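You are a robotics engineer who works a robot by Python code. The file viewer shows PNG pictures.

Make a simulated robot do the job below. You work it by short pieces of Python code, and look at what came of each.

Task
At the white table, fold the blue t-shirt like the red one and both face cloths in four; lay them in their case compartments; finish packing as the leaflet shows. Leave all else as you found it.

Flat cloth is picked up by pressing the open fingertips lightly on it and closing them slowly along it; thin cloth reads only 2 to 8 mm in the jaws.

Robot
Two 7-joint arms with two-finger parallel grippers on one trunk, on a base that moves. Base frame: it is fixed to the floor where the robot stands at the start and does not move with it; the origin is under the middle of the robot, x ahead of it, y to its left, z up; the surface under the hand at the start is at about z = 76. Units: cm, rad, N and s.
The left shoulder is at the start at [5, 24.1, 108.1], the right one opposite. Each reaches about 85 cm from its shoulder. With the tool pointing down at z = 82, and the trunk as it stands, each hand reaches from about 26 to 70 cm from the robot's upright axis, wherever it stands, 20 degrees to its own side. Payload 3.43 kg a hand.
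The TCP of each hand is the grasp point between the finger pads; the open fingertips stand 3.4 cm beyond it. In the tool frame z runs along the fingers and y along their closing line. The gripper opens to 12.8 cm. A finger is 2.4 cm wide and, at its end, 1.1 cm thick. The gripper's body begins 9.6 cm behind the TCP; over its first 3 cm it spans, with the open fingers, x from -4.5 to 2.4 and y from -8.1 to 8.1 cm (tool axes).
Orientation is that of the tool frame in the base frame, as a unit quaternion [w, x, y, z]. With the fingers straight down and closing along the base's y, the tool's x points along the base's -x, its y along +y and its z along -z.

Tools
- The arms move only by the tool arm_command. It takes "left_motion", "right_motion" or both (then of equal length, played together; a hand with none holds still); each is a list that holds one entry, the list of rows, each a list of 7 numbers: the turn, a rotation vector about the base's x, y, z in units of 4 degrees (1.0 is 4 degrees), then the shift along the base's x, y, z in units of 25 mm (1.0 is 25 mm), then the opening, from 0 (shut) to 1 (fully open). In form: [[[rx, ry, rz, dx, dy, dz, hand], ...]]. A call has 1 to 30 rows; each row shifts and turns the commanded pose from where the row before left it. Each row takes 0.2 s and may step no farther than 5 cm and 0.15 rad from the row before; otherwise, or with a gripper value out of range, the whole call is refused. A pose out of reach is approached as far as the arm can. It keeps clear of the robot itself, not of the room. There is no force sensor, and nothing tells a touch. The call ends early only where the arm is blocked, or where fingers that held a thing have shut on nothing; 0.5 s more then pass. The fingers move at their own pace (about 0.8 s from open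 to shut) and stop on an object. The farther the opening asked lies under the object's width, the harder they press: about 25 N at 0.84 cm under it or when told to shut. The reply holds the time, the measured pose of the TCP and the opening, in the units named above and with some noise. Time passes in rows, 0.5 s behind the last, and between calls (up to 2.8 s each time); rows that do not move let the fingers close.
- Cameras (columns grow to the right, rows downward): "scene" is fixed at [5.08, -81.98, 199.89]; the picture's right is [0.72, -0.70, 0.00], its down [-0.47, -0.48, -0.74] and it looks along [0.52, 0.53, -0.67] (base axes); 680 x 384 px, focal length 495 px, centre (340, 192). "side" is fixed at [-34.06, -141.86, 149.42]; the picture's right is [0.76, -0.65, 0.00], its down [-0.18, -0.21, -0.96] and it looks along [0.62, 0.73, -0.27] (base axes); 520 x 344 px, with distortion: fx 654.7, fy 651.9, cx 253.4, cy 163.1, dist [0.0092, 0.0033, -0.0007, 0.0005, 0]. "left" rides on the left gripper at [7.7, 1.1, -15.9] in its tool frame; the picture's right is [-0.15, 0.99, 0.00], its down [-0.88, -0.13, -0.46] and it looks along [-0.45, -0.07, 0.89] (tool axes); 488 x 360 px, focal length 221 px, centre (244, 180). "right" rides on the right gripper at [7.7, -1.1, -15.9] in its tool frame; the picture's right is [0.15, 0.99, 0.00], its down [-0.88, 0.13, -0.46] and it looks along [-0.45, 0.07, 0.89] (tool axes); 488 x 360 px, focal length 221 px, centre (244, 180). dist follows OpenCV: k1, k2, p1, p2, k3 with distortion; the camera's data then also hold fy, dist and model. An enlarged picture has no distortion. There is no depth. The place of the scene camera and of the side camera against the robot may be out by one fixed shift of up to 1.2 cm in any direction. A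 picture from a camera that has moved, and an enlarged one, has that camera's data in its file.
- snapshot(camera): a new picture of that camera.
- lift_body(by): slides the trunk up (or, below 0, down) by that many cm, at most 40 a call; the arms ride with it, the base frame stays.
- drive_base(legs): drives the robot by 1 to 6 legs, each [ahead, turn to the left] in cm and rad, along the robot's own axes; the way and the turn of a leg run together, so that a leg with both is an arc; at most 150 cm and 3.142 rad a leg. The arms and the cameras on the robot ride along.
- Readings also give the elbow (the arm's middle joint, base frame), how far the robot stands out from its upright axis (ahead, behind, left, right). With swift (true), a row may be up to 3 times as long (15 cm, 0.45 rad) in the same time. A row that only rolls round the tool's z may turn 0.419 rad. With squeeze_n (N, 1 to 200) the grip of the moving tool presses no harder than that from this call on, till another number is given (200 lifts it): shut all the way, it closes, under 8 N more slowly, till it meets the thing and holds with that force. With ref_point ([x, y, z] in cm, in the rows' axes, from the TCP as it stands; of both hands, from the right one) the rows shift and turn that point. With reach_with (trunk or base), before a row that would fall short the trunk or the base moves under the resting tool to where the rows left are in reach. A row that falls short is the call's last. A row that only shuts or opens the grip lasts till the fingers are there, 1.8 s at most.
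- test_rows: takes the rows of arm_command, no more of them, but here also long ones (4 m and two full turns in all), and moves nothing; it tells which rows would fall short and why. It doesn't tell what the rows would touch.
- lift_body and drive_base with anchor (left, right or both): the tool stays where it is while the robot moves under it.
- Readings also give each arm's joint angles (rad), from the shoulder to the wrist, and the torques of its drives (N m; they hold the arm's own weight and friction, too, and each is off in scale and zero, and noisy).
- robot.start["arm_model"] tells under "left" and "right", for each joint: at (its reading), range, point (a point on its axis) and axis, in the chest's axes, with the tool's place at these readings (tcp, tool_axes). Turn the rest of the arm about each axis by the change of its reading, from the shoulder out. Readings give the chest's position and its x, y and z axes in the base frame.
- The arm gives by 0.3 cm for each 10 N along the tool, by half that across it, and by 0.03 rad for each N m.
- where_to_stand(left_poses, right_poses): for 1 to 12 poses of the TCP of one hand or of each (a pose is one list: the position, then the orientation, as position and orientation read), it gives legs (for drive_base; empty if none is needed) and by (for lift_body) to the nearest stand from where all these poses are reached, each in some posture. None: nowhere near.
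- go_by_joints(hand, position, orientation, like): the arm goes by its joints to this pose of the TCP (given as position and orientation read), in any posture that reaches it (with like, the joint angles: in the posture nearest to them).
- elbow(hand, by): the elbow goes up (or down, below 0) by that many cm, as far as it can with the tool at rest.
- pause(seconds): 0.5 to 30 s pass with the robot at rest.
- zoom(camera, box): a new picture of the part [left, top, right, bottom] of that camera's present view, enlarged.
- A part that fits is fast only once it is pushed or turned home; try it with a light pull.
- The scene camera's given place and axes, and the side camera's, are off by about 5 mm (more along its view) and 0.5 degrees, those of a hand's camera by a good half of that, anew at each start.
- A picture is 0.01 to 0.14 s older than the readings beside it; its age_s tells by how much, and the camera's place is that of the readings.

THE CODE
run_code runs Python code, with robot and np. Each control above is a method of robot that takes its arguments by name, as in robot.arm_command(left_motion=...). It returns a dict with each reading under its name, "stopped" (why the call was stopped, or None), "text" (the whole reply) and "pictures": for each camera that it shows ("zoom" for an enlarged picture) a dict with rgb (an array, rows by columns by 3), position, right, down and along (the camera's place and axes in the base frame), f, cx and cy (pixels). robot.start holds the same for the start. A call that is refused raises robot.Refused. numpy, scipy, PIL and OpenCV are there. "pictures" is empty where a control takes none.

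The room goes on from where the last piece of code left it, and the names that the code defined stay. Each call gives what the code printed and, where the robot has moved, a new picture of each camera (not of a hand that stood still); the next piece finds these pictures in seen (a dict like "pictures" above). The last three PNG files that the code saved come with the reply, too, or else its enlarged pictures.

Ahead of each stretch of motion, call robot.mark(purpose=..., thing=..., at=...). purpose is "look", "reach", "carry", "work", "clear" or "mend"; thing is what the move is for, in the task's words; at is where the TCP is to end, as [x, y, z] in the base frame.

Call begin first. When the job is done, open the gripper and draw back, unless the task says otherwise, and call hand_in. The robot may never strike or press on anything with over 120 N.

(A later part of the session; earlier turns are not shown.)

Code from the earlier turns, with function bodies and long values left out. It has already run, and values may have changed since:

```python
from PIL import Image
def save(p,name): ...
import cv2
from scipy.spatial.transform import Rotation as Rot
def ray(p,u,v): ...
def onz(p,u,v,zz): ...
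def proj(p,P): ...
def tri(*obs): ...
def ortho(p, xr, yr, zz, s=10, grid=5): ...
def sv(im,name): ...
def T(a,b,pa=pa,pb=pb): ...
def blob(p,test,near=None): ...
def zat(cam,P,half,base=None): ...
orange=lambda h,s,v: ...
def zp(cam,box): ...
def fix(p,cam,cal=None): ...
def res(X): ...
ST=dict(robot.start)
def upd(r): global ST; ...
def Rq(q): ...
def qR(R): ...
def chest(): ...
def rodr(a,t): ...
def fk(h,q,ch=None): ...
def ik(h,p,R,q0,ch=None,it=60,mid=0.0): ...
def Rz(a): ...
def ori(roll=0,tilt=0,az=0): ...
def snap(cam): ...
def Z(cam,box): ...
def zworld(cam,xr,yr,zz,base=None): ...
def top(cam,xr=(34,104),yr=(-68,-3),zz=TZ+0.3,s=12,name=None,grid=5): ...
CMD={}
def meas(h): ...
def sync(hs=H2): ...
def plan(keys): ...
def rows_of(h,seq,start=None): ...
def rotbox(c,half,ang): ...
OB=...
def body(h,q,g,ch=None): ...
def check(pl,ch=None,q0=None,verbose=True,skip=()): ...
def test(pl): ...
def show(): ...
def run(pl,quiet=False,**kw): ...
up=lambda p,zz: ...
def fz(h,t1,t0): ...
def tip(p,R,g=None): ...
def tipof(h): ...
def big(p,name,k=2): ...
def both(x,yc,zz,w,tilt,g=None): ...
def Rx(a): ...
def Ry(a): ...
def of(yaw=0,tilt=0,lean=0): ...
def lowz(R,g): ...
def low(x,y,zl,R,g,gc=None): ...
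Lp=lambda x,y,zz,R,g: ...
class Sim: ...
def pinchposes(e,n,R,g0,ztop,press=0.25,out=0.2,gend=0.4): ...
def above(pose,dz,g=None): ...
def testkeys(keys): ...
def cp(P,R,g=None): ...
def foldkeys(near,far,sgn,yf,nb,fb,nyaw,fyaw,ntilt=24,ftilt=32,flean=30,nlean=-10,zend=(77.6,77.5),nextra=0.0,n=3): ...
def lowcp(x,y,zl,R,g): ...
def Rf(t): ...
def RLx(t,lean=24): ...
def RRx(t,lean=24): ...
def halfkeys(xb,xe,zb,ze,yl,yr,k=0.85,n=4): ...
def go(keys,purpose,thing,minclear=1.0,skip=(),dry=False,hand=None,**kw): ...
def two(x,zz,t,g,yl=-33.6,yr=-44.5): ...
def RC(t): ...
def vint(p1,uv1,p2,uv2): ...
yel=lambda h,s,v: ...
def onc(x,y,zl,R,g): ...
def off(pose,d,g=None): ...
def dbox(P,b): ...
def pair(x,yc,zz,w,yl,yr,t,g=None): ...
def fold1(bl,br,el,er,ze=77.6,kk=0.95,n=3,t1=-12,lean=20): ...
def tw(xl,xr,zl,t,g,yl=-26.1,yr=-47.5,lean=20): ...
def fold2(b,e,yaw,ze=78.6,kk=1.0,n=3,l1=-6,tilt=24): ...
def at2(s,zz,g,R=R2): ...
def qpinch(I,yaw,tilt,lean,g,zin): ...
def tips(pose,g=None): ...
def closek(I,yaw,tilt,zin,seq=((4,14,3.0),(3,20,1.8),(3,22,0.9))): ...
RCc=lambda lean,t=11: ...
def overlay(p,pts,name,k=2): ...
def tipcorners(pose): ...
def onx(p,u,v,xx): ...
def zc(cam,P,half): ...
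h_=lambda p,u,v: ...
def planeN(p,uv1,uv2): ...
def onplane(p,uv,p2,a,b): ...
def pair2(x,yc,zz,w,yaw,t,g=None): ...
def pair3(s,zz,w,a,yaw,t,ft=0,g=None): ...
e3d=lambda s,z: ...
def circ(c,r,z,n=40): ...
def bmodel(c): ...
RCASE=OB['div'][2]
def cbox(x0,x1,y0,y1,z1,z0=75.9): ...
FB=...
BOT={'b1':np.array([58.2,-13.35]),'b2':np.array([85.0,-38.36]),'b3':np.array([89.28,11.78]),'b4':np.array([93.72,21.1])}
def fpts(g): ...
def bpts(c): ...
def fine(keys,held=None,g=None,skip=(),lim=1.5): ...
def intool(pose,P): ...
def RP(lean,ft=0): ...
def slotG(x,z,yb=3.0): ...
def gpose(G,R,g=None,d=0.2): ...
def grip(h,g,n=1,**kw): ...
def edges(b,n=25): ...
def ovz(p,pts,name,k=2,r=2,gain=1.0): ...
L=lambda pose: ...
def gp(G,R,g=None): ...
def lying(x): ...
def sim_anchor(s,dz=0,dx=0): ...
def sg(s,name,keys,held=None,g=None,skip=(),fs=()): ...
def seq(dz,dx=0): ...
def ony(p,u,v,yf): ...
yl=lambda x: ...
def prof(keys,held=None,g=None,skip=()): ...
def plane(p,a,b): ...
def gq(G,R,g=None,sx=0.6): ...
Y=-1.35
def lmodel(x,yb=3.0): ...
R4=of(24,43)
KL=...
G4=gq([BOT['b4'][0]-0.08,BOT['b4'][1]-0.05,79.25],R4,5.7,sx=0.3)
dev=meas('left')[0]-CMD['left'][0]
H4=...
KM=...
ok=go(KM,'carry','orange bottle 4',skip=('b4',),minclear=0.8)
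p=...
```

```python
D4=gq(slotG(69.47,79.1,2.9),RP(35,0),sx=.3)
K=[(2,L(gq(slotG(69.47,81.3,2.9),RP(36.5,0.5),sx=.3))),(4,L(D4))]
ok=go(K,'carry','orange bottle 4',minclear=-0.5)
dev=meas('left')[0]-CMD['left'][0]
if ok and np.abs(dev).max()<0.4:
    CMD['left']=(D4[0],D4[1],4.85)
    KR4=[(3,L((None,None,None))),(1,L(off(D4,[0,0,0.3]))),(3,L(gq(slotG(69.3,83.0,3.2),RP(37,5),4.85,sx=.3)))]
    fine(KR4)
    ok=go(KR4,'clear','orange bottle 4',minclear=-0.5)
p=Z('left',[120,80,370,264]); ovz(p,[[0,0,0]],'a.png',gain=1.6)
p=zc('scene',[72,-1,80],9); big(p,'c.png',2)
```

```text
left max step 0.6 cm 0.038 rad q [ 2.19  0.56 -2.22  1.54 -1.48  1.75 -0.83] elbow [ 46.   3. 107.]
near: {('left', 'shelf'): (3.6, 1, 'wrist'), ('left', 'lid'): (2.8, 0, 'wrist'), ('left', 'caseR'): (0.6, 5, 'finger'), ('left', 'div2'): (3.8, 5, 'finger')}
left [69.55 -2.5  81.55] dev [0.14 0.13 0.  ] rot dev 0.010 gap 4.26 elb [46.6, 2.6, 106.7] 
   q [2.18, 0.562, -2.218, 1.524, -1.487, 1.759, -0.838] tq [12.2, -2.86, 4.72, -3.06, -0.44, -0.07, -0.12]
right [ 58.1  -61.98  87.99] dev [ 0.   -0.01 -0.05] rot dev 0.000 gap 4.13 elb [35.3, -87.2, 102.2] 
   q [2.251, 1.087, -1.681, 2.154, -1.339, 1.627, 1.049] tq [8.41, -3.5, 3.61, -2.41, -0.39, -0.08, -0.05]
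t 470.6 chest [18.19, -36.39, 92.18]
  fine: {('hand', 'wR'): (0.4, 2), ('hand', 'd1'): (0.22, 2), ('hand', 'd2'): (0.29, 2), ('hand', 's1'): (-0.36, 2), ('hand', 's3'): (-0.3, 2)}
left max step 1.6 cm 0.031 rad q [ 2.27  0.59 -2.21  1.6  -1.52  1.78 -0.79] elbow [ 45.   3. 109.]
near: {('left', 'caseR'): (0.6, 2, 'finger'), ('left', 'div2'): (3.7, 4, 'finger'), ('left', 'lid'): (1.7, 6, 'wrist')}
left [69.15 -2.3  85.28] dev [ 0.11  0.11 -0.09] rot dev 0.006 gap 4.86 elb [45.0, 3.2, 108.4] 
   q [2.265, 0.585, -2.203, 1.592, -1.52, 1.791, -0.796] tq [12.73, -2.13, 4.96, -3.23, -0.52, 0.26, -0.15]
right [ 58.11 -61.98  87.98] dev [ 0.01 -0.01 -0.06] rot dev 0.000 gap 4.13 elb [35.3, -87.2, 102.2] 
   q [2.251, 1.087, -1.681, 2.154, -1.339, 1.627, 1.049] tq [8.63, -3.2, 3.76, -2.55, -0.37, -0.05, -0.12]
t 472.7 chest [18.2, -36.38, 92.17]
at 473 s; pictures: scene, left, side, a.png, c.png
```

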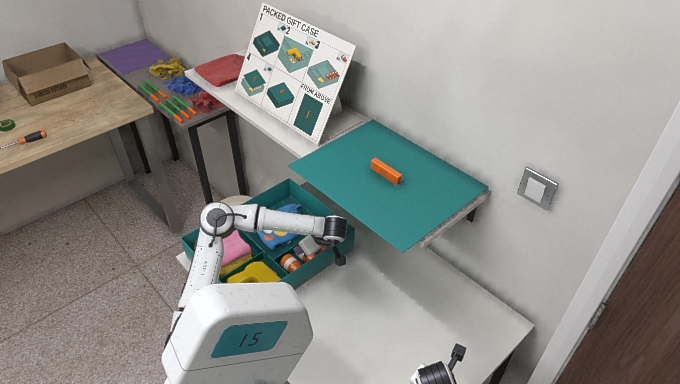

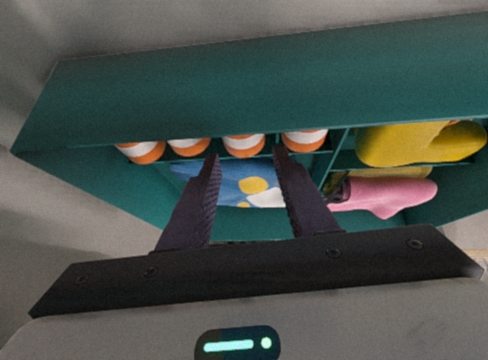

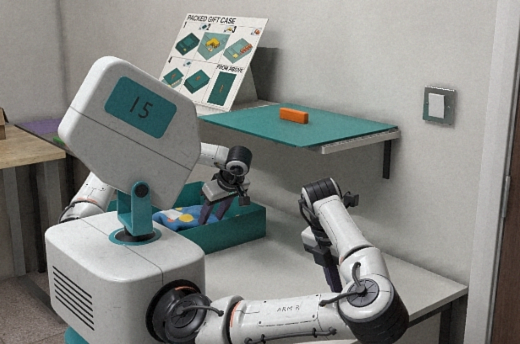

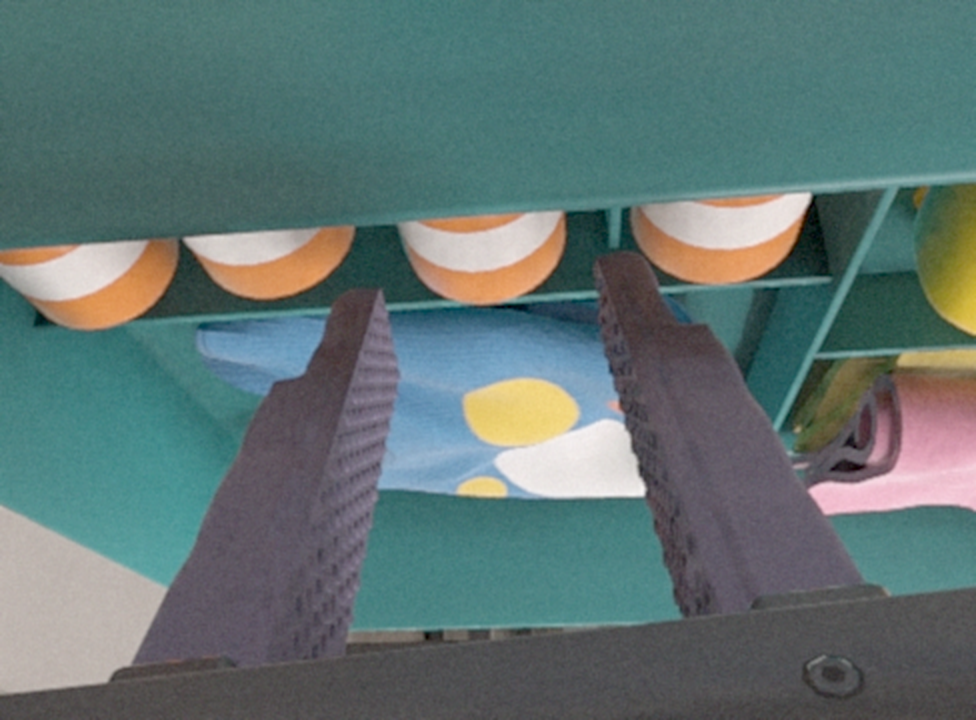

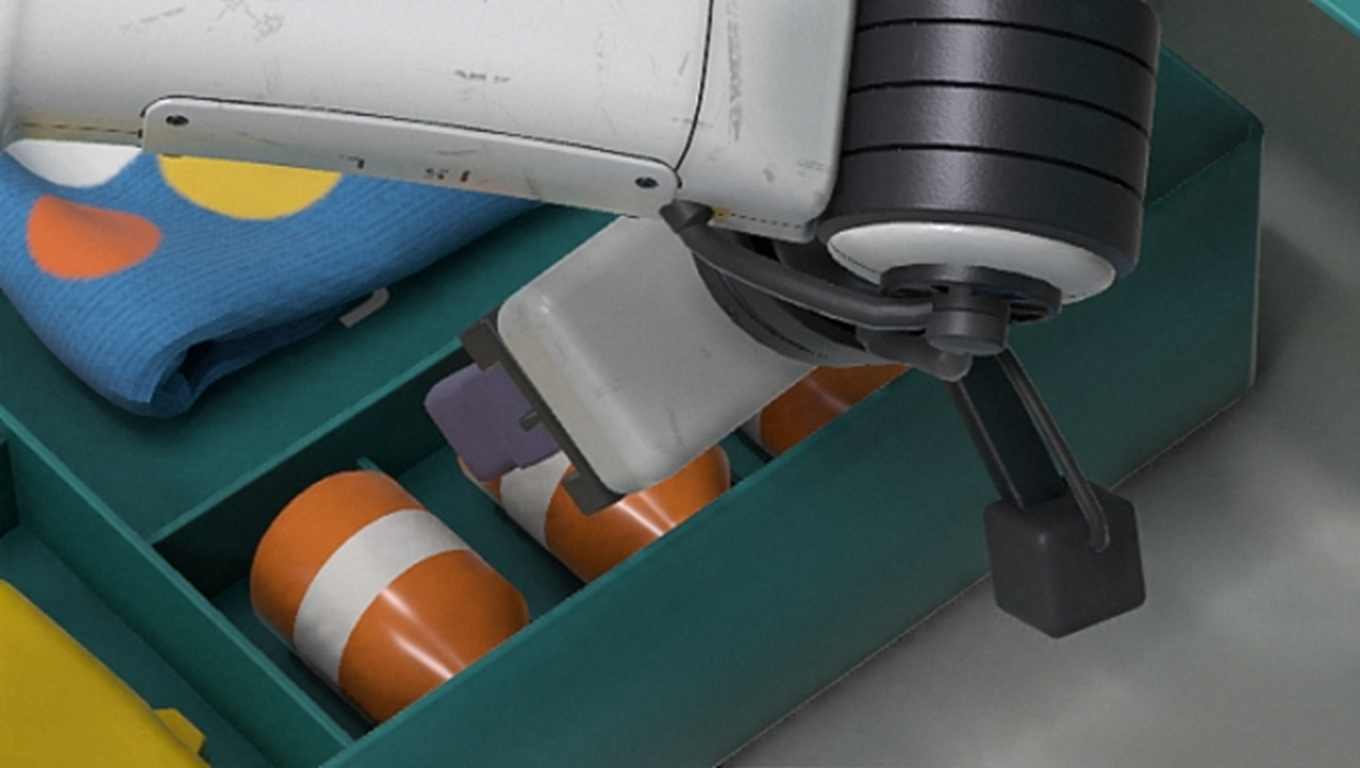

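```python
HC=np.array([85.5,-17.1])
def lidpts(c=HC,z=111.8):
    P=[]
    for a in np.linspace(-1,1,9):
        for b in np.linspace(-1,1,11):
            for dz in(0,-0.9): P.append(np.array([*c,z+dz])+RCASE@np.array([a*16.9,b*21.35,0]))
    return np.array(P)
def lidprof(keys,held,every=2):
    pl=plan(keys)['left']; q=np.array(ST['left_joint angles']); prev=CMD['left']; c,C=chest()
    trunk=(c+np.array([0,0,-4.]),np.array([15,19,10.]),C); head=(c+np.array([4,0,27.]),np.array([18,15,20.]),C)
    stand=(np.array([92,25,125.]),np.array([11,19,14.]),RCASE)
    for i,(p,R,gg) in enumerate(pl):
        q,e=ik('left',p,R,q); B=body('left',q,9.4); W=p+held@R.T
        A=B[B[:,4]<=1]; da=(np.linalg.norm(W[:,None]-A[None,:,:3],axis=-1)-A[None,:,3]).min()
        Br=body('right',np.array(ST['right_joint angles']),4); dr=(np.linalg.norm(W[:,None]-Br[None,:,:3],axis=-1)-Br[None,:,3]).min()
        hd=(dbox(B[B[:,4]>=1][:,:3],head)-B[B[:,4]>=1][:,3]).min()
        if i%every==0 or i==len(pl)-1: print(i,(p+3.2*R[:,2]).round(1),'arm %.1f right %.1f trunk %.1f head %.1f shelf %.1f stand %.1f | arm-head %.1f arm-shelf %.1f'%(da,dr,dbox(W,trunk).min(),dbox(W,head).min(),dbox(W,OB['shelf']).min(),dbox(W,stand).min(),hd,(dbox(B[:,:3],OB['shelf'])-B[:,3]).min()),'step %.1f %.3f'%(np.linalg.norm(p-prev[0]),np.linalg.norm(Rot.from_matrix(R@prev[1].T).as_rotvec())),q.round(2),'e%.1f'%e)
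        prev=(p,R)
TL=36; RL=of(Y,TL)
GL=tip([HC[0]+0.6,HC[1],112.9],RL,11.6); HL=intool(GL,lidpts())
def lidpose(c,z,yaw):
    M=Rz(yaw-Y); return (np.array([*c,z])+M@(GL[0]-np.array([*HC,111.8])),M@GL[1],None)
KN=[(4,L(gp([66,-1.5,87.5],RP(24,22),6))),(9,L(gp([62.5,-4,90.5],of(-30,33),9))),(3,L(gp([62,-5,91],RL,10)))]
prof(KN)
for up in(26,):
  with Sim() as s:
    s.go(KN); s.lift(up)
    KO=[(8,L(tip([83.5,-17.0,117.2],RL,11.8)))]; s.go(KO)
    KP=[(4,L(GL))]; s.go(KP,skip=('lid',))
    KQ=[(3,L(lidpose(HC+[-0.3,0],113.3,Y))),(9,L(lidpose((64,-14,),113.8,Y))),(6,L(lidpose((56,-3),113.3,Y)))]
    lidprof(KQ,HL); s.go(KQ,skip=('lid',))
    s.lift(-20)
    KS=[(16,L(lidpose((63.5,9.5),88,Y-90)))]; lidprof(KS,HL); s.go(KS,skip=('lid',))
```

```text
0 [68.3 -0.7 84.2] top 1.2 wrist [(2.13, 's1')] step 1.9 0.093 q2,4,6 [0.67 1.7  1.77] e0.0
1 [67.4 -1.  85.6] top 2.4 wrist [(3.23, 's1')] step 1.8 0.093 q2,4,6 [0.74 1.79 1.75] e0.0
2 [66.6 -1.3 86.7] top 4.6 wrist [(3.99, 'wR')] step 1.5 0.093 q2,4,6 [0.82 1.87 1.73] e0.0
3 [66.  -1.5 87.5] top 6.3 body [(4.11, 'wR')] step 1.1 0.093 q2,4,6 [0.89 1.94 1.7 ] e0.0
4 [65.3 -1.8 87.9] top 6.2 body [(3.58, 'wR')] step 0.8 0.147 q2,4,6 [0.94 1.92 1.69] e0.0
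5 [64.8 -2.1 88.3] top 6.1 body [(2.93, 'wR')] step 0.7 0.147 q2,4,6 [0.98 1.91 1.69] e0.0
6 [64.3 -2.3 88.6] top 6.2 body [(2.47, 'wR')] step 0.6 0.147 q2,4,6 [1.03 1.9  1.67] e0.0
7 [63.9 -2.6 89. ] top 6.6 cam [(2.44, 'wR')] step 0.6 0.147 q2,4,6 [1.08 1.89 1.65] e0.0
8 [63.5 -2.9 89.3] top 6.4 cam [(2.82, 'wR')] step 0.5 0.147 q2,4,6 [1.14 1.89 1.63] e0.0
9 [63.2 -3.2 89.6] top 6.5 cam [(3.03, 'wR')] step 0.5 0.147 q2,4,6 [1.2 1.9 1.6] e0.0
10 [62.9 -3.5 89.9] top 6.8 cam [(3.36, 'wR')] step 0.4 0.147 q2,4,6 [1.26 1.92 1.57] e0.0
11 [62.7 -3.7 90.2] top 7.4 cam [(4.0, 'wR')] step 0.4 0.147 q2,4,6 [1.33 1.94 1.53] e0.0
12 [62.5 -4.  90.5] top 8.1 cam [(4.69, 'wR')] step 0.4 0.147 q2,4,6 [1.39 1.97 1.49] e0.0
13 [62.4 -4.1 90.7] top 8.7 cam [(4.96, 'wR')] step 0.5 0.168 q2,4,6 [1.39 2.05 1.5 ] e0.0
14 [62.2 -4.5 90.9] top 9.3 cam [(5.38, 'wR')] step 0.8 0.168 q2,4,6 [1.36 2.13 1.51] e0.0
15 [62. -5. 91.] top 9.7 cam [(5.88, 'wR')] step 0.8 0.168 q2,4,6 [1.3  2.19 1.53] e0.0
left max step 1.9 cm 0.168 rad q [ 2.69  1.3  -1.99  2.19 -1.44  1.53  0.85] elbow [ 29.  17. 101.]
near: {('left', 'lid'): (1.2, 0, 'wrist'), ('left', 'caseR'): (3.1, 7, 'finger')}
left max step 3.1 cm 0.000 rad q [ 2.28  0.57 -2.    1.41 -1.43  1.2   0.79] elbow [ 45.   3. 135.]
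near: {}
left max step 1.3 cm 0.000 rad q [ 2.19  0.54 -2.03  1.37 -1.47  1.11  0.8 ] elbow [ 47.   2. 133.]
near: {('left', 'shelf'): (1.5, 3, 'finger')}
0 [ 85.9 -17.1 113.7] arm 18.2 right 22.4 trunk 34.9 head 30.6 shelf 0.6 stand 1.9 | arm-head 16.9 arm-shelf 2.1 step 0.6 0.000 [ 2.2   0.54 -2.02  1.36 -1.46  1.12  0.79] e0.0
2 [ 85.7 -17.1 114.6] arm 18.0 right 22.2 trunk 34.6 head 30.1 shelf 1.5 stand 1.9 | arm-head 16.7 arm-shelf 3.0 step 0.3 0.000 [ 2.21  0.54 -2.02  1.35 -1.45  1.14  0.78] e0.0
4 [ 83.4 -16.9 114.8] arm 18.1 right 21.6 trunk 32.3 head 27.9 shelf 1.7 stand 1.8 | arm-head 16.7 arm-shelf 3.2 step 1.6 0.000 [ 2.26  0.59 -2.02  1.47 -1.47  1.15  0.84] e0.0
6 [ 78.3 -16.4 114.9] arm 18.1 right 21.1 trunk 27.2 head 23.3 shelf 1.9 stand 1.4 | arm-head 15.4 arm-shelf 3.4 step 2.8 0.000 [ 2.35  0.7  -2.04  1.7  -1.49  1.19  0.95] e0.0
8 [ 72.1 -15.6 115. ] arm 18.0 right 21.7 trunk 21.0 head 18.1 shelf 1.9 stand 0.7 | arm-head 12.0 arm-shelf 4.7 step 3.2 0.000 [ 2.46  0.82 -2.04  1.94 -1.5   1.25  1.05] e0.0
10 [ 66.5 -14.6 115.1] arm 17.7 right 22.6 trunk 15.4 head 14.2 shelf 2.0 stand -0.2 | arm-head 7.5 arm-shelf 8.8 step 2.7 0.000 [ 2.56  0.94 -2.03  2.13 -1.47  1.32  1.12] e0.0
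12 [ 62.9 -13.1 115. ] arm 15.6 right 24.0 trunk 11.7 head 12.3 shelf 2.0 stand 0.8 | arm-head 5.9 arm-shelf 12.1 step 1.9 0.000 [ 2.63  1.05 -2.02  2.25 -1.44  1.38  1.13] e0.0
14 [ 59.9  -9.9 114.9] arm 13.4 right 27.1 trunk 8.8 head 11.7 shelf 1.9 stand 3.8 | arm-head 7.5 arm-shelf 14.9 step 2.3 0.000 [ 2.7   1.21 -2.02  2.33 -1.42  1.47  1.06] e0.0
16 [ 57.5  -5.4 114.7] arm 10.3 right 31.3 trunk 6.3 head 11.7 shelf 2.0 stand 6.4 | arm-head 11.4 arm-shelf 17.2 step 2.6 0.000 [ 2.77  1.42 -2.01  2.37 -1.42  1.6   0.92] e0.0
17 [ 56.5  -3.  114.6] arm 8.9 right 33.7 trunk 5.3 head 11.9 shelf 2.6 stand 7.4 | arm-head 13.5 arm-shelf 18.2 step 2.6 0.000 [ 2.8   1.52 -2.    2.37 -1.42  1.67  0.83] e0.0
left max step 3.2 cm 0.000 rad q [ 2.8   1.52 -2.    2.37 -1.42  1.67  0.83] elbow [ 26.  19. 121.]
near: {('left', 'shelf'): (2.1, 0, 'finger')}
0 [57.  -2.3 94.2] arm 10.7 right 34.1 trunk 3.8 head 12.2 shelf 16.2 stand 18.7 | arm-head 15.4 arm-shelf 21.4 step 1.1 0.098 [ 2.79  1.58 -2.01  2.33 -1.42  1.65  0.67] e0.0
2 [58.1 -0.9 93.6] arm 10.1 right 33.1 trunk 2.3 head 13.5 shelf 16.9 stand 18.7 | arm-head 18.4 arm-shelf 20.3 step 1.1 0.098 [ 2.77  1.66 -2.03  2.22 -1.38  1.61  0.34] e0.0
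4 [59.   0.4 92.9] arm 7.6 right 32.5 trunk 6.9 head 15.2 shelf 17.6 stand 19.4 | arm-head 21.7 arm-shelf 18.9 step 1.1 0.098 [ 2.75  1.69 -2.07  2.09 -1.31  1.59  0.02] e0.0
6 [59.9  1.9 92.2] arm 5.8 right 33.4 trunk 10.8 head 16.9 shelf 18.2 stand 20.0 | arm-head 25.1 arm-shelf 17.3 step 1.1 0.098 [ 2.73  1.67 -2.11  1.93 -1.22  1.58 -0.3 ] e0.0
8 [60.8  3.4 91.6] arm 6.5 right 35.9 trunk 13.1 head 18.0 shelf 18.9 stand 20.7 | arm-head 28.3 arm-shelf 15.2 step 1.1 0.098 [ 2.7   1.6  -2.18  1.75 -1.1   1.59 -0.61] e0.0
10 [61.6  4.9 90.9] arm 8.3 right 39.5 trunk 13.9 head 18.3 shelf 19.5 stand 21.3 | arm-head 31.0 arm-shelf 13.1 step 1.1 0.098 [ 2.64  1.5  -2.24  1.55 -0.97  1.61 -0.93] e0.0
12 [62.4  6.5 90.3] arm 9.8 right 44.1 trunk 13.0 head 18.4 shelf 20.2 stand 22.0 | arm-head 33.7 arm-shelf 10.9 step 1.1 0.098 [ 2.53  1.36 -2.29  1.33 -0.84  1.67 -1.26] e0.0
14 [63.1  8.2 89.6] arm 12.5 right 49.4 trunk 12.4 head 20.7 shelf 20.9 stand 22.7 | arm-head 33.1 arm-shelf 8.5 step 1.1 0.098 [ 2.38  1.21 -2.3   1.08 -0.72  1.77 -1.58] e0.0
15 [63.5  9.  89.3] arm 12.9 right 51.4 trunk 13.5 head 22.6 shelf 21.2 stand 23.0 | arm-head 32.3 arm-shelf 6.6 step 1.1 0.098 [ 2.29  1.13 -2.3   0.93 -0.68  1.84 -1.74] e0.0
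left max step 1.1 cm 0.098 rad q [ 2.29  1.13 -2.3   0.93 -0.68  1.84 -1.74] elbow [ 36.  15. 107.]
near: {}
at 473 s; pictures: none, as the robot has not moved
```

```python
pa=zc('scene',[86,4,112],10); big(pa,'a.png',2)
pb=zc('side',[86,4,112],10); big(pb,'b.png',2)
KN=[(4,L(gp([65,-1.5,87.0],RP(27,22),6))),(10,L(gp([62.5,-4,90.3],of(-30,33),9))),(4,L(gp([62,-5,91],RL,10)))]
with Sim() as s:
    s.go(KN); s.lift(26)
    s.go(KO); s.go(KP,skip=('lid',))
    KQ=[(3,L(lidpose(HC+[-0.3,0],113.3,Y))),(9,L(lidpose((64,-16.3),113.8,Y))),(6,L(lidpose((56,-6),113.3,Y)))]
    lidprof(KQ,HL,4); s.go(KQ,skip=('lid',))
    s.lift(-20)
    KS=[(16,L(lidpose((63.5,9.5),88,Y+90)))]; lidprof(KS,HL); s.go(KS,skip=('lid',))
```

```text
left max step 2.0 cm 0.135 rad q [ 2.69  1.3  -2.    2.19 -1.44  1.53  0.85] elbow [ 29.  17. 101.]
near: {('left', 'lid'): (1.7, 0, 'wrist'), ('left', 'caseR'): (2.7, 7, 'finger')}
left max step 3.1 cm 0.000 rad q [ 2.28  0.57 -2.    1.41 -1.43  1.2   0.79] elbow [ 45.   3. 135.]
near: {}
left max step 1.3 cm 0.000 rad q [ 2.19  0.54 -2.03  1.37 -1.47  1.11  0.8 ] elbow [ 47.   2. 133.]
near: {('left', 'shelf'): (1.5, 3, 'finger')}
0 [ 85.9 -17.1 113.7] arm 18.2 right 22.4 trunk 34.9 head 30.6 shelf 0.6 stand 1.9 | arm-head 16.9 arm-shelf 2.1 step 0.6 0.000 [ 2.2   0.54 -2.03  1.36 -1.46  1.12  0.79] e0.0
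4 [ 83.4 -17.1 114.8] arm 18.1 right 21.4 trunk 32.3 head 27.9 shelf 1.7 stand 1.9 | arm-head 16.6 arm-shelf 3.2 step 1.6 0.000 [ 2.26  0.58 -2.03  1.47 -1.47  1.15  0.84] e0.0
8 [ 72.1 -16.7 115. ] arm 18.1 right 20.5 trunk 21.0 head 18.1 shelf 1.9 stand 1.9 | arm-head 11.4 arm-shelf 4.7 step 3.1 0.000 [ 2.46  0.79 -2.03  1.93 -1.49  1.24  1.08] e0.0
12 [ 62.9 -15.7 115. ] arm 15.6 right 21.3 trunk 11.8 head 12.3 shelf 2.0 stand 1.3 | arm-head 4.0 arm-shelf 12.0 step 1.7 0.000 [ 2.62  0.95 -2.    2.24 -1.43  1.35  1.21] e0.0
16 [ 57.5  -8.4 114.7] arm 11.5 right 28.5 trunk 6.3 head 11.7 shelf 1.9 stand 6.3 | arm-head 8.5 arm-shelf 17.2 step 2.6 0.000 [ 2.76  1.31 -2.    2.39 -1.39  1.54  1.04] e0.0
17 [ 56.5  -6.  114.6] arm 9.8 right 30.8 trunk 5.3 head 11.9 shelf 2.6 stand 7.4 | arm-head 10.6 arm-shelf 18.2 step 2.6 0.000 [ 2.79  1.42 -2.    2.4  -1.4   1.61  0.95] e0.0
left max step 3.1 cm 0.000 rad q [ 2.79  1.42 -2.    2.4  -1.4   1.61  0.95] elbow [ 27.  18. 124.]
near: {('left', 'shelf'): (2.1, 0, 'finger')}
0 [57.  -4.9 94.2] arm 9.1 right 31.3 trunk 7.2 head 12.2 shelf 16.2 stand 19.7 | arm-head 10.3 arm-shelf 21.1 step 1.1 0.098 [ 2.78  1.4  -2.02  2.4  -1.44  1.63  1.05] e0.0
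2 [58.1 -2.8 93.6] arm 9.1 right 30.7 trunk 10.4 head 13.7 shelf 16.9 stand 20.3 | arm-head 9.6 arm-shelf 19.6 step 1.1 0.098 [ 2.75  1.34 -2.06  2.38 -1.53  1.67  1.23] e0.0
4 [59.  -0.7 92.9] arm 9.2 right 31.1 trunk 13.1 head 16.2 shelf 17.6 stand 20.3 | arm-head 9.3 arm-shelf 18.0 step 1.1 0.098 [ 2.71  1.28 -2.1   2.34 -1.59  1.71  1.41] e0.0
6 [60.   1.4 92.2] arm 9.4 right 32.3 trunk 15.2 head 18.8 shelf 18.2 stand 20.2 | arm-head 9.9 arm-shelf 16.2 step 1.1 0.098 [ 2.67  1.21 -2.15  2.28 -1.64  1.74  1.58] e0.0
8 [60.8  3.4 91.6] arm 9.6 right 35.5 trunk 16.4 head 21.0 shelf 18.9 stand 20.7 | arm-head 11.3 arm-shelf 14.4 step 1.1 0.098 [ 2.62  1.14 -2.19  2.2  -1.66  1.78  1.74] e0.0
10 [61.6  5.3 90.9] arm 10.1 right 40.4 trunk 16.4 head 22.7 shelf 19.5 stand 21.3 | arm-head 13.7 arm-shelf 12.6 step 1.1 0.098 [ 2.56  1.07 -2.22  2.1  -1.67  1.8   1.88] e0.0
12 [62.4  7.3 90.3] arm 11.0 right 46.3 trunk 15.3 head 23.4 shelf 20.2 stand 22.0 | arm-head 16.8 arm-shelf 10.7 step 1.1 0.098 [ 2.51  1.   -2.25  1.98 -1.66  1.83  2.  ] e0.0
14 [63.1  9.1 89.6] arm 13.1 right 50.4 trunk 13.6 head 23.2 shelf 20.9 stand 22.7 | arm-head 19.9 arm-shelf 8.6 step 1.1 0.098 [ 2.44  0.94 -2.27  1.83 -1.64  1.85  2.1 ] e0.0
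15 [63.5 10.  89.3] arm 14.5 right 51.4 trunk 13.5 head 22.6 shelf 21.2 stand 23.0 | arm-head 21.2 arm-shelf 6.7 step 1.1 0.098 [ 2.41  0.91 -2.28  1.75 -1.62  1.86  2.14] e0.0
left max step 1.1 cm 0.098 rad q [ 2.41  0.91 -2.28  1.75 -1.62  1.86  2.14] elbow [ 38.  11. 112.]
near: {}
at 473 s; pictures: a.png, b.png
```

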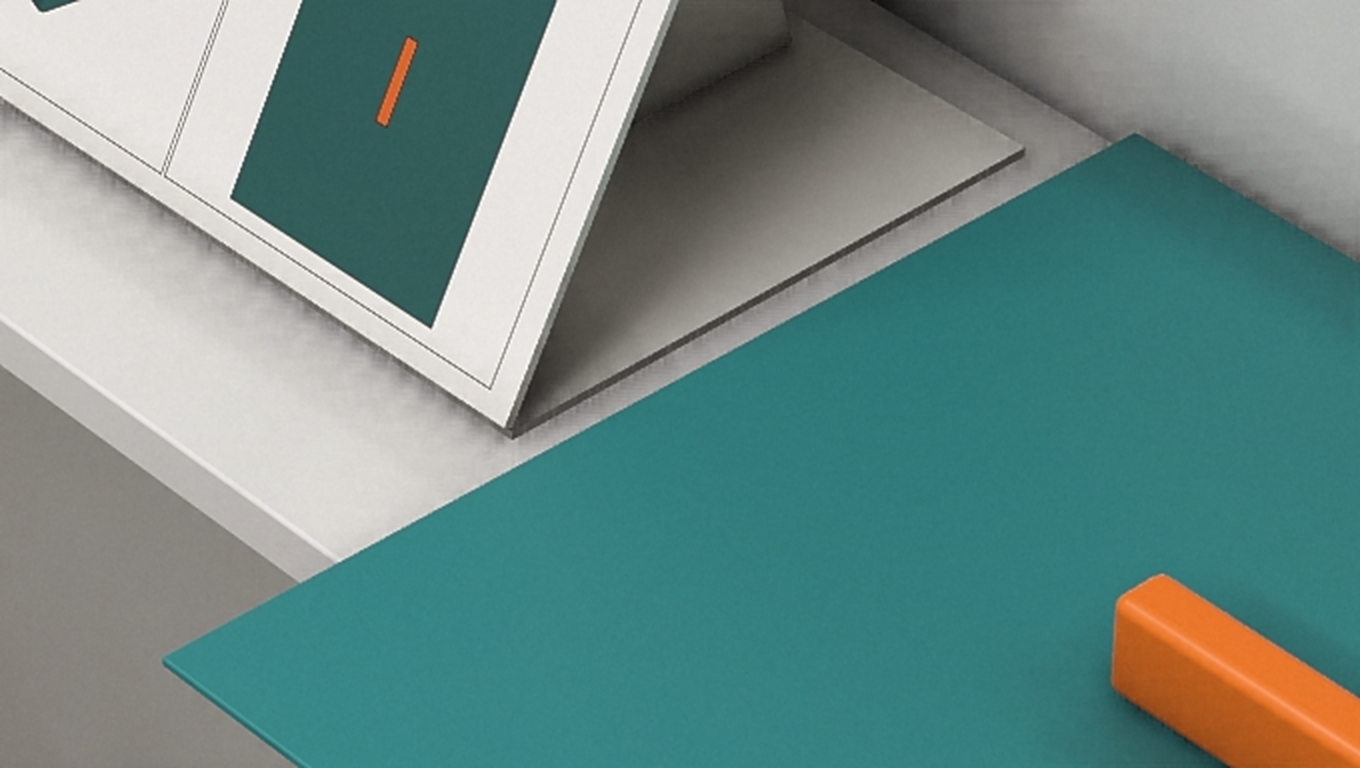

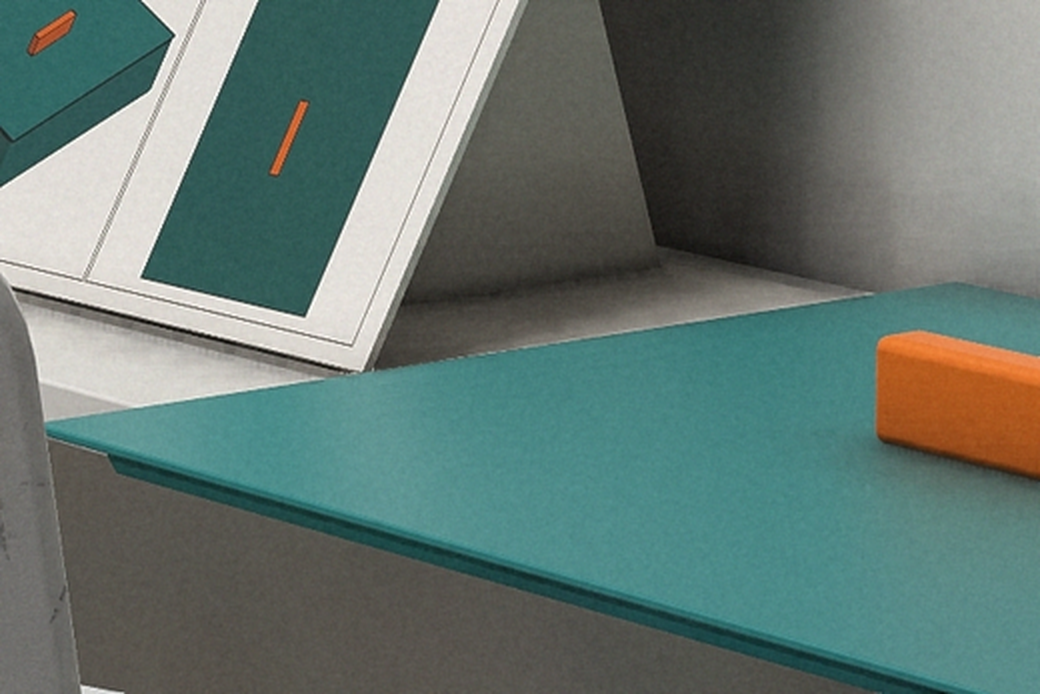

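```python
print('stand',onz(pa,513/2,437/2,110.9).round(1),onz(pa,1023/2,156/2,110.9).round(1),'lid',onz(pa,163/2,661/2,111.8).round(1),onz(pa,1136/2,133/2,111.8).round(1))
ok=go(KN,'reach','case lid',minclear=1.2)
pT=snap('left'); big(pT,'a.png',2)
im=ortho(pT,(38,90),(-12,32),79,s=18,grid=5); sv(im,'b.png')
p=zc('scene',[64,9,80],19); big(p,'c.png',2)
```

```text
stand [ 82.3   6.4 110.9] [101.1   6.2 110.9] lid [ 69.2   4.7 111.8] [103.2   4.  111.8]
left max step 2.0 cm 0.135 rad q [ 2.69  1.3  -2.    2.19 -1.44  1.53  0.85] elbow [ 29.  17. 101.]
near: {('left', 'lid'): (1.7, 0, 'wrist'), ('left', 'caseR'): (2.7, 7, 'finger')}
left [60.22 -4.82 93.49] dev [ 0.1   0.14 -0.1 ] rot dev 0.008 gap 10.05 elb [29.2, 17.1, 100.3] 
   q [2.632, 1.312, -1.939, 2.185, -1.445, 1.541, 0.84] tq [5.71, -7.39, 4.73, -3.21, -0.5, -0.6, -0.15]
right [ 58.1  -61.97  87.99] dev [ 0.    0.   -0.05] rot dev 0.002 gap 4.13 elb [35.3, -87.2, 102.2] 
   q [2.251, 1.087, -1.681, 2.154, -1.339, 1.627, 1.049] tq [8.65, -2.83, 3.53, -2.67, -0.34, -0.12, -0.1]
t 477.1 chest [18.2, -36.38, 92.19]
at 477 s; pictures: scene, left, side, a.png, b.png, c.png
```

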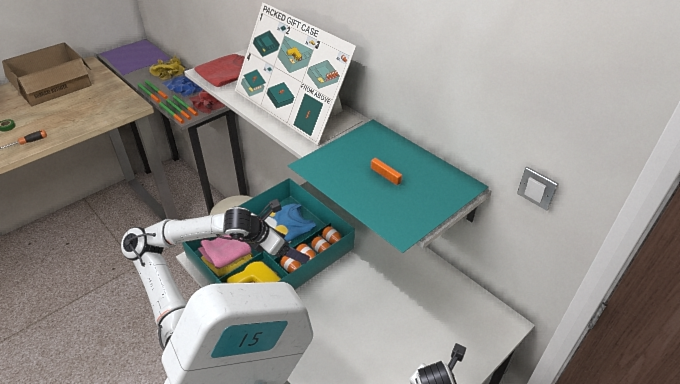

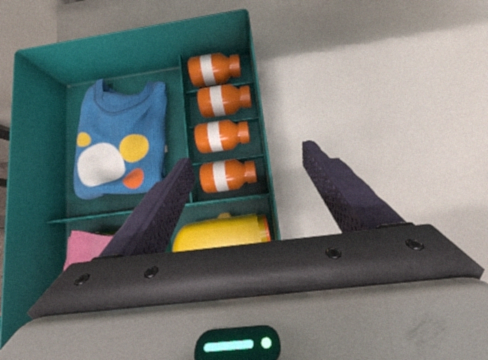

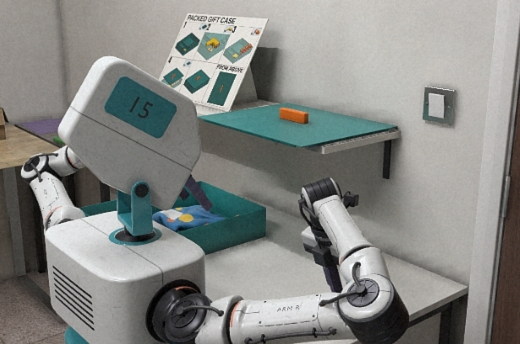

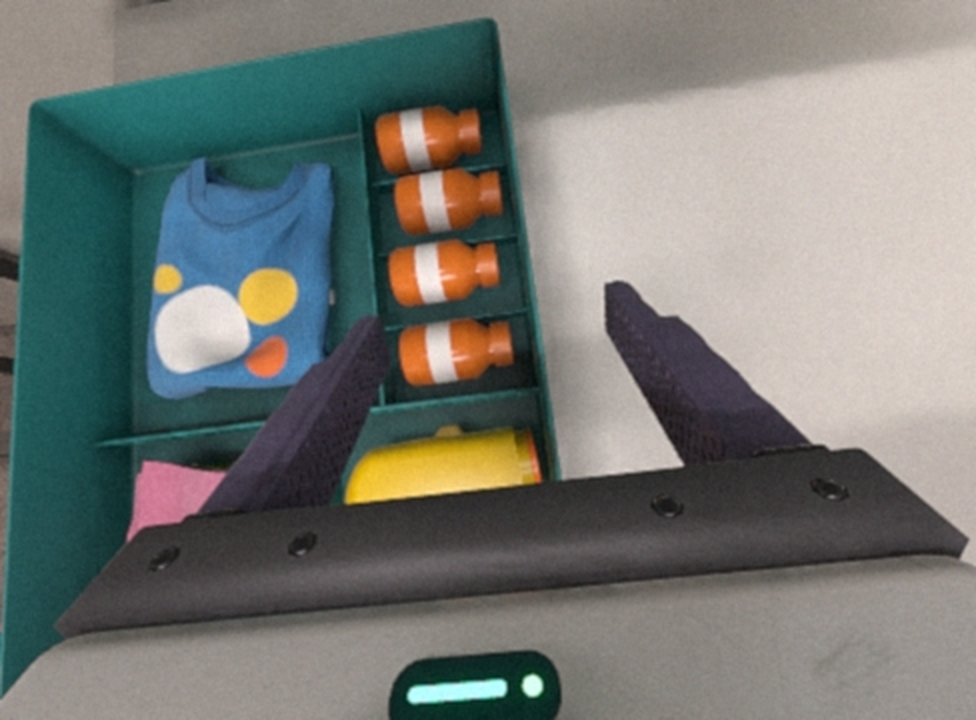

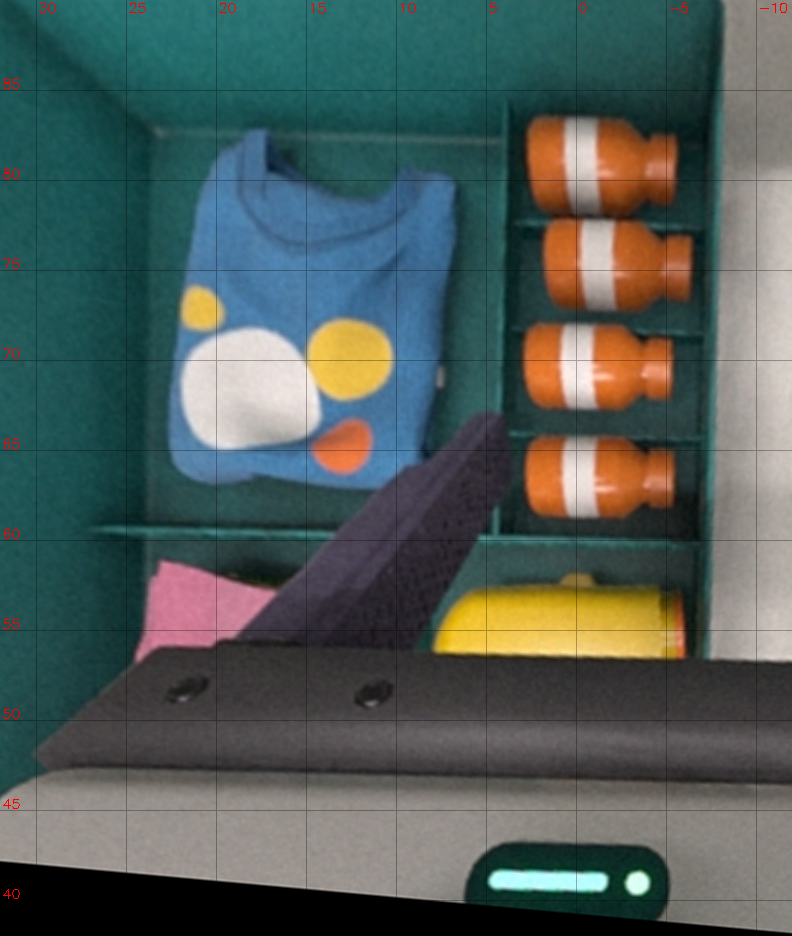

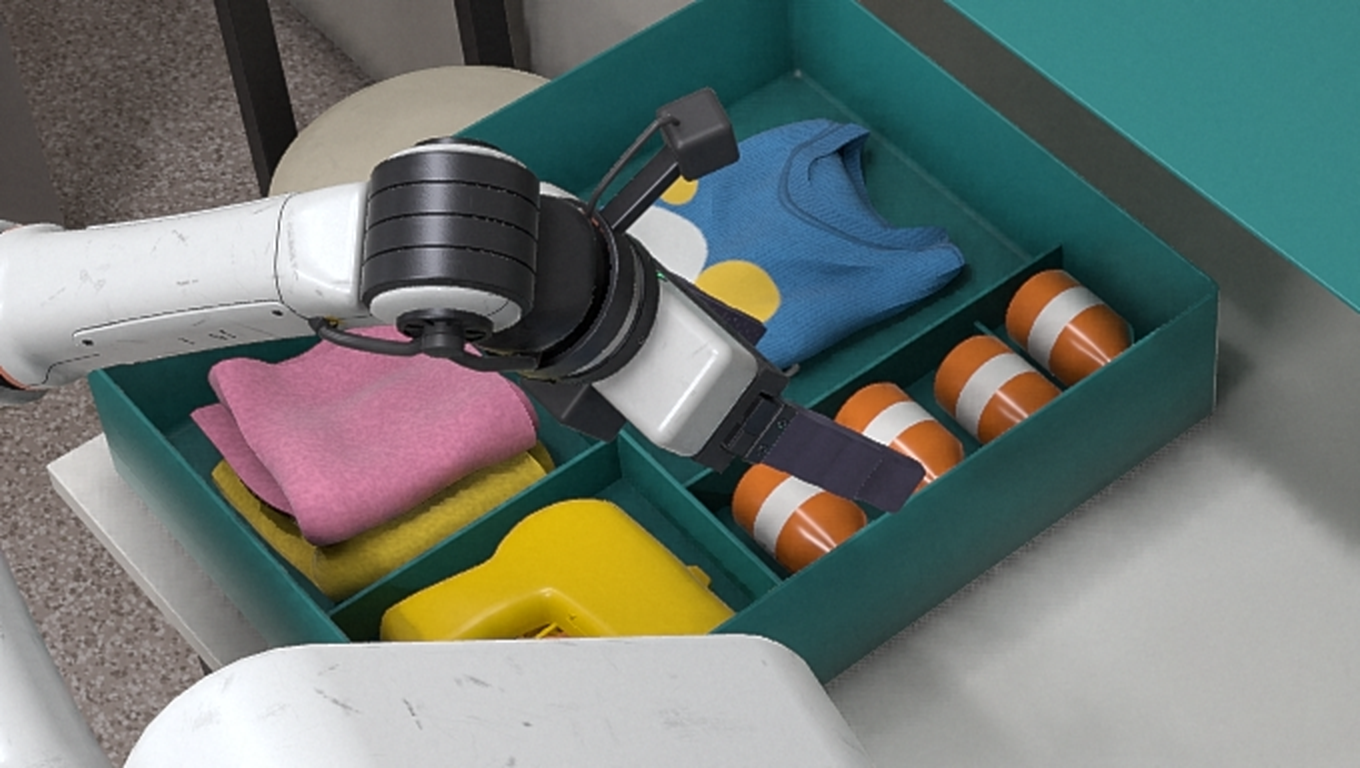

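```python
CORN=dict(FR=(84.45,-7.7,85.0),FL=(85.3,26.0,85.0),NL=(42.7,27.0,85.0),NR=(41.9,-6.7,85.0))
REF={k:zc('scene',v,5) for k,v in CORN.items()}
REFS={k:zc('side',v,5) for k,v in CORN.items()}
def mark(p,pts,k=1,gain=1.3,r=2):
    im=np.array(Image.fromarray(np.clip(255*(p['rgb']/255.)**(1/gain),0,255).astype(np.uint8)).resize((p['rgb'].shape[1]*k,p['rgb'].shape[0]*k),Image.LANCZOS))
    if len(pts):
        for uv in proj(p,np.array(pts,float))*k:
            if abs(uv).max()<1e4: cv2.circle(im,(int(round(uv[0])),int(round(uv[1]))),r,(255,0,0),-1)
    return im
def quad(ims): return np.vstack([np.hstack(ims[:2]),np.hstack(ims[2:])])
sv(quad([mark(REF[k],[CORN[k]]) for k in('FL','FR','NL','NR')]),'a.png')
sv(quad([mark(REFS[k],[CORN[k]]) for k in('FL','FR','NL','NR')]),'b.png')
pa=Z('left',[0,0,270,200]); ovz(pa,list(CORN.values()),'c.png',gain=1.4); pRimL=pa
```

```text
at 477 s; pictures: a.png, b.png, c.png
```

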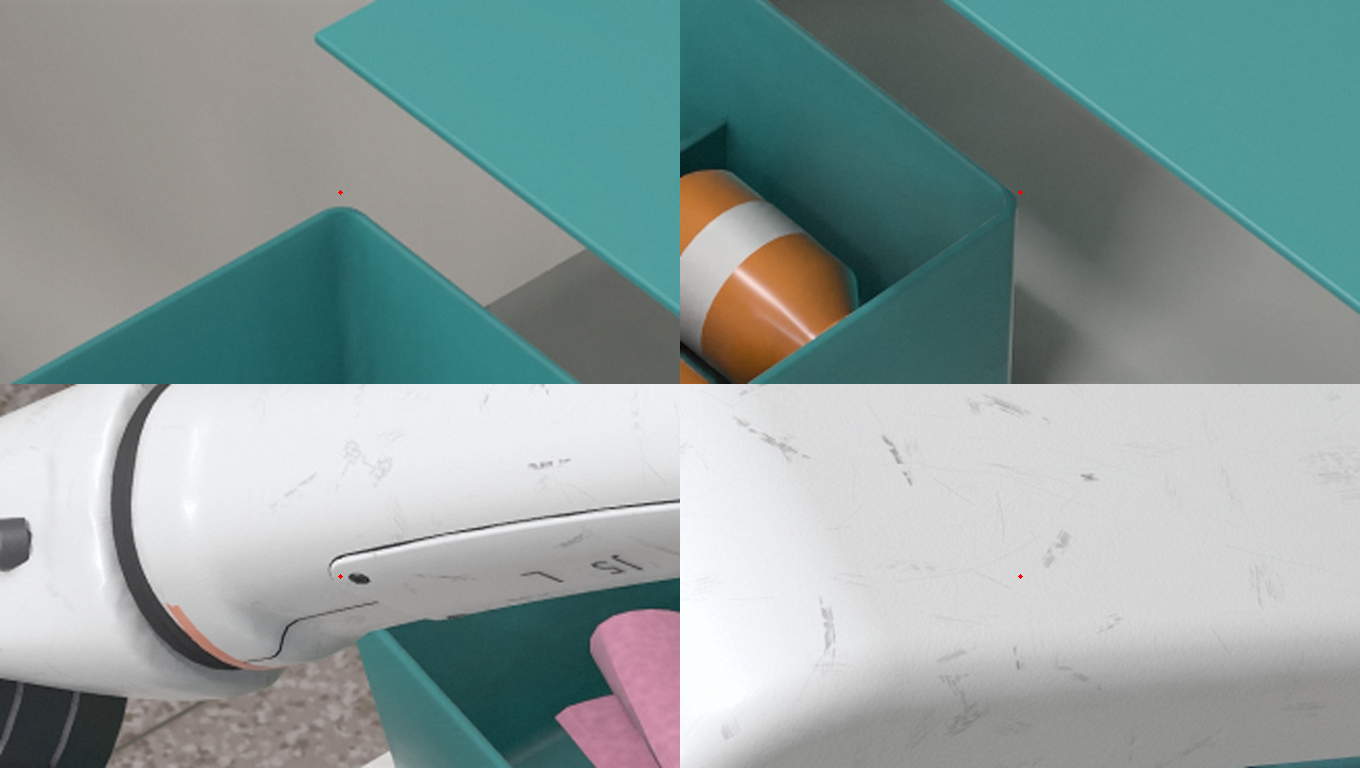

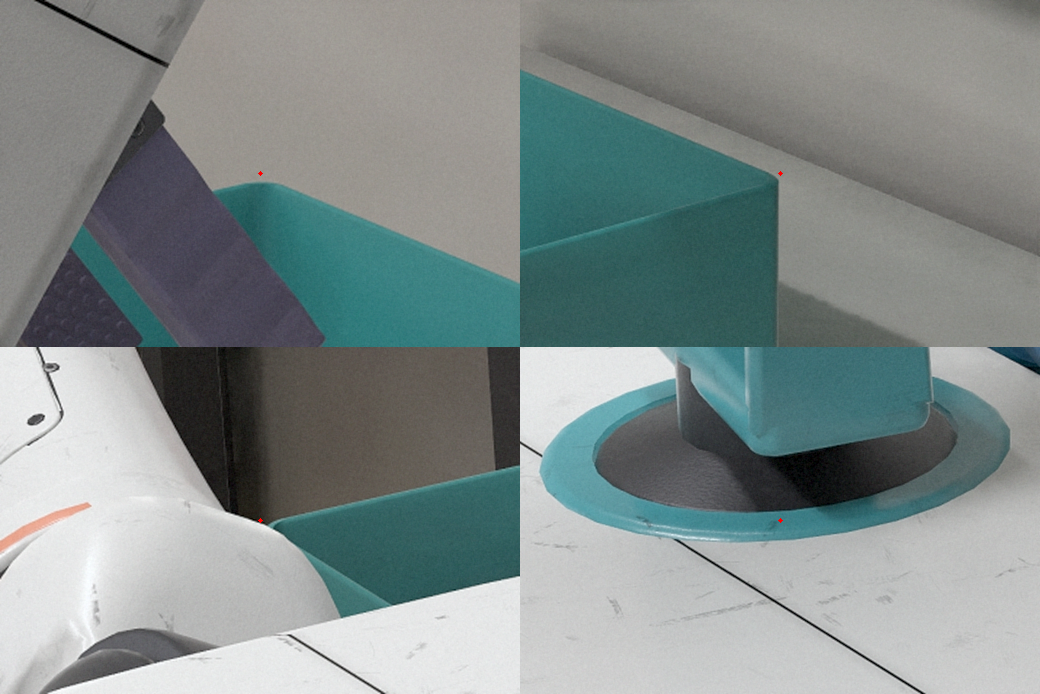

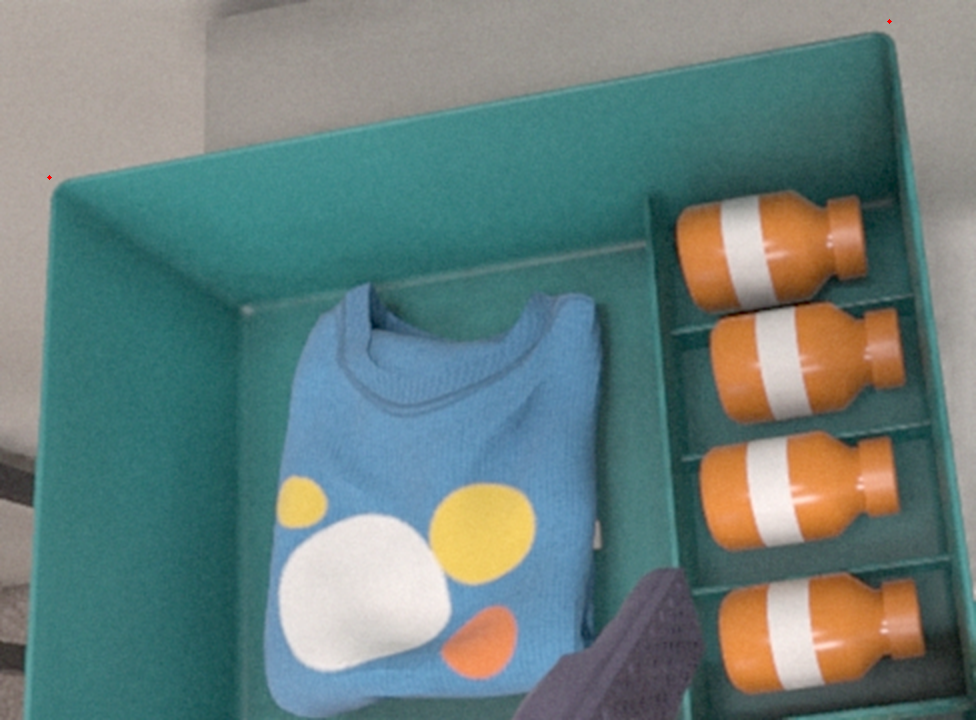

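```python
robot.mark(purpose='reach',thing='case lid',at=[round(float(v),1) for v in CMD['left'][0]+[0,0,26]])
r=upd(robot.lift_body(by=26)); print(r['stopped']); sync(); show()
KO=[(9,L(tip([83.8,-17.05,116.6],RL,11.8)))]
if not r['stopped']:
    ok=go(KO,'reach','case lid',minclear=1.5)
    def hpts(c=HC,hl=4.7,hw=0.9,z0=111.8,z1=114.9):
        return [np.array([*c,z])+RCASE@np.array([a*hw,b*hl,0]) for a in(-1,1) for b in(-1,1) for z in(z0,z1)]
    pHd=Z('left',[140,70,360,232]); ovz(pHd,hpts(),'a.png',gain=1.2)
    pHs=zc('scene',[85.5,-17,114],6); ovz(pHs,hpts(),'b.png')
    pHi=zc('side',[85.5,-17,114],6); ovz(pHi,hpts(),'c.png')
```

```text
None
left [ 60.24  -4.78 119.41] dev [0. 0. 0.] rot dev 0.000 gap 10.05 elb [29.3, 17.1, 126.1] 
   q [2.609, 1.316, -1.911, 2.183, -1.447, 1.548, 0.838] tq [6.63, -8.37, 5.06, -3.11, -0.49, -0.49, -0.14]
right [ 58.12 -61.97 113.82] dev [0. 0. 0.] rot dev 0.000 gap 4.13 elb [35.3, -87.2, 128.1] 
   q [2.253, 1.087, -1.684, 2.154, -1.34, 1.625, 1.049] tq [9.06, -3.39, 4.08, -2.87, -0.27, -0.06, -0.14]
t 480.8 chest [18.2, -36.38, 118.1]
left max step 2.8 cm 0.001 rad q [ 2.23  0.58 -1.94  1.41 -1.47  1.22  0.8 ] elbow [ 45.   3. 134.]
near: {}
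left [ 81.8  -17.08 119.34] dev [-0.   -0.08 -0.01] rot dev 0.003 gap 11.74 elb [45.6, 2.9, 133.7] 
   q [2.211, 0.585, -1.908, 1.412, -1.501, 1.239, 0.803] tq [13.68, -1.83, 5.41, -2.65, -0.6, -0.69, -0.06]
right [ 58.11 -61.96 113.96] dev [-0.01  0.01  0.14] rot dev 0.002 gap 4.13 elb [35.3, -87.2, 128.2] 
   q [2.255, 1.086, -1.682, 2.152, -1.339, 1.627, 1.047] tq [8.33, -2.96, 3.72, -2.97, -0.3, -0.19, -0.13]
t 483.1 chest [18.19, -36.38, 118.11]
at 483 s; pictures: scene, right, left, side, a.png, b.png, c.png
```

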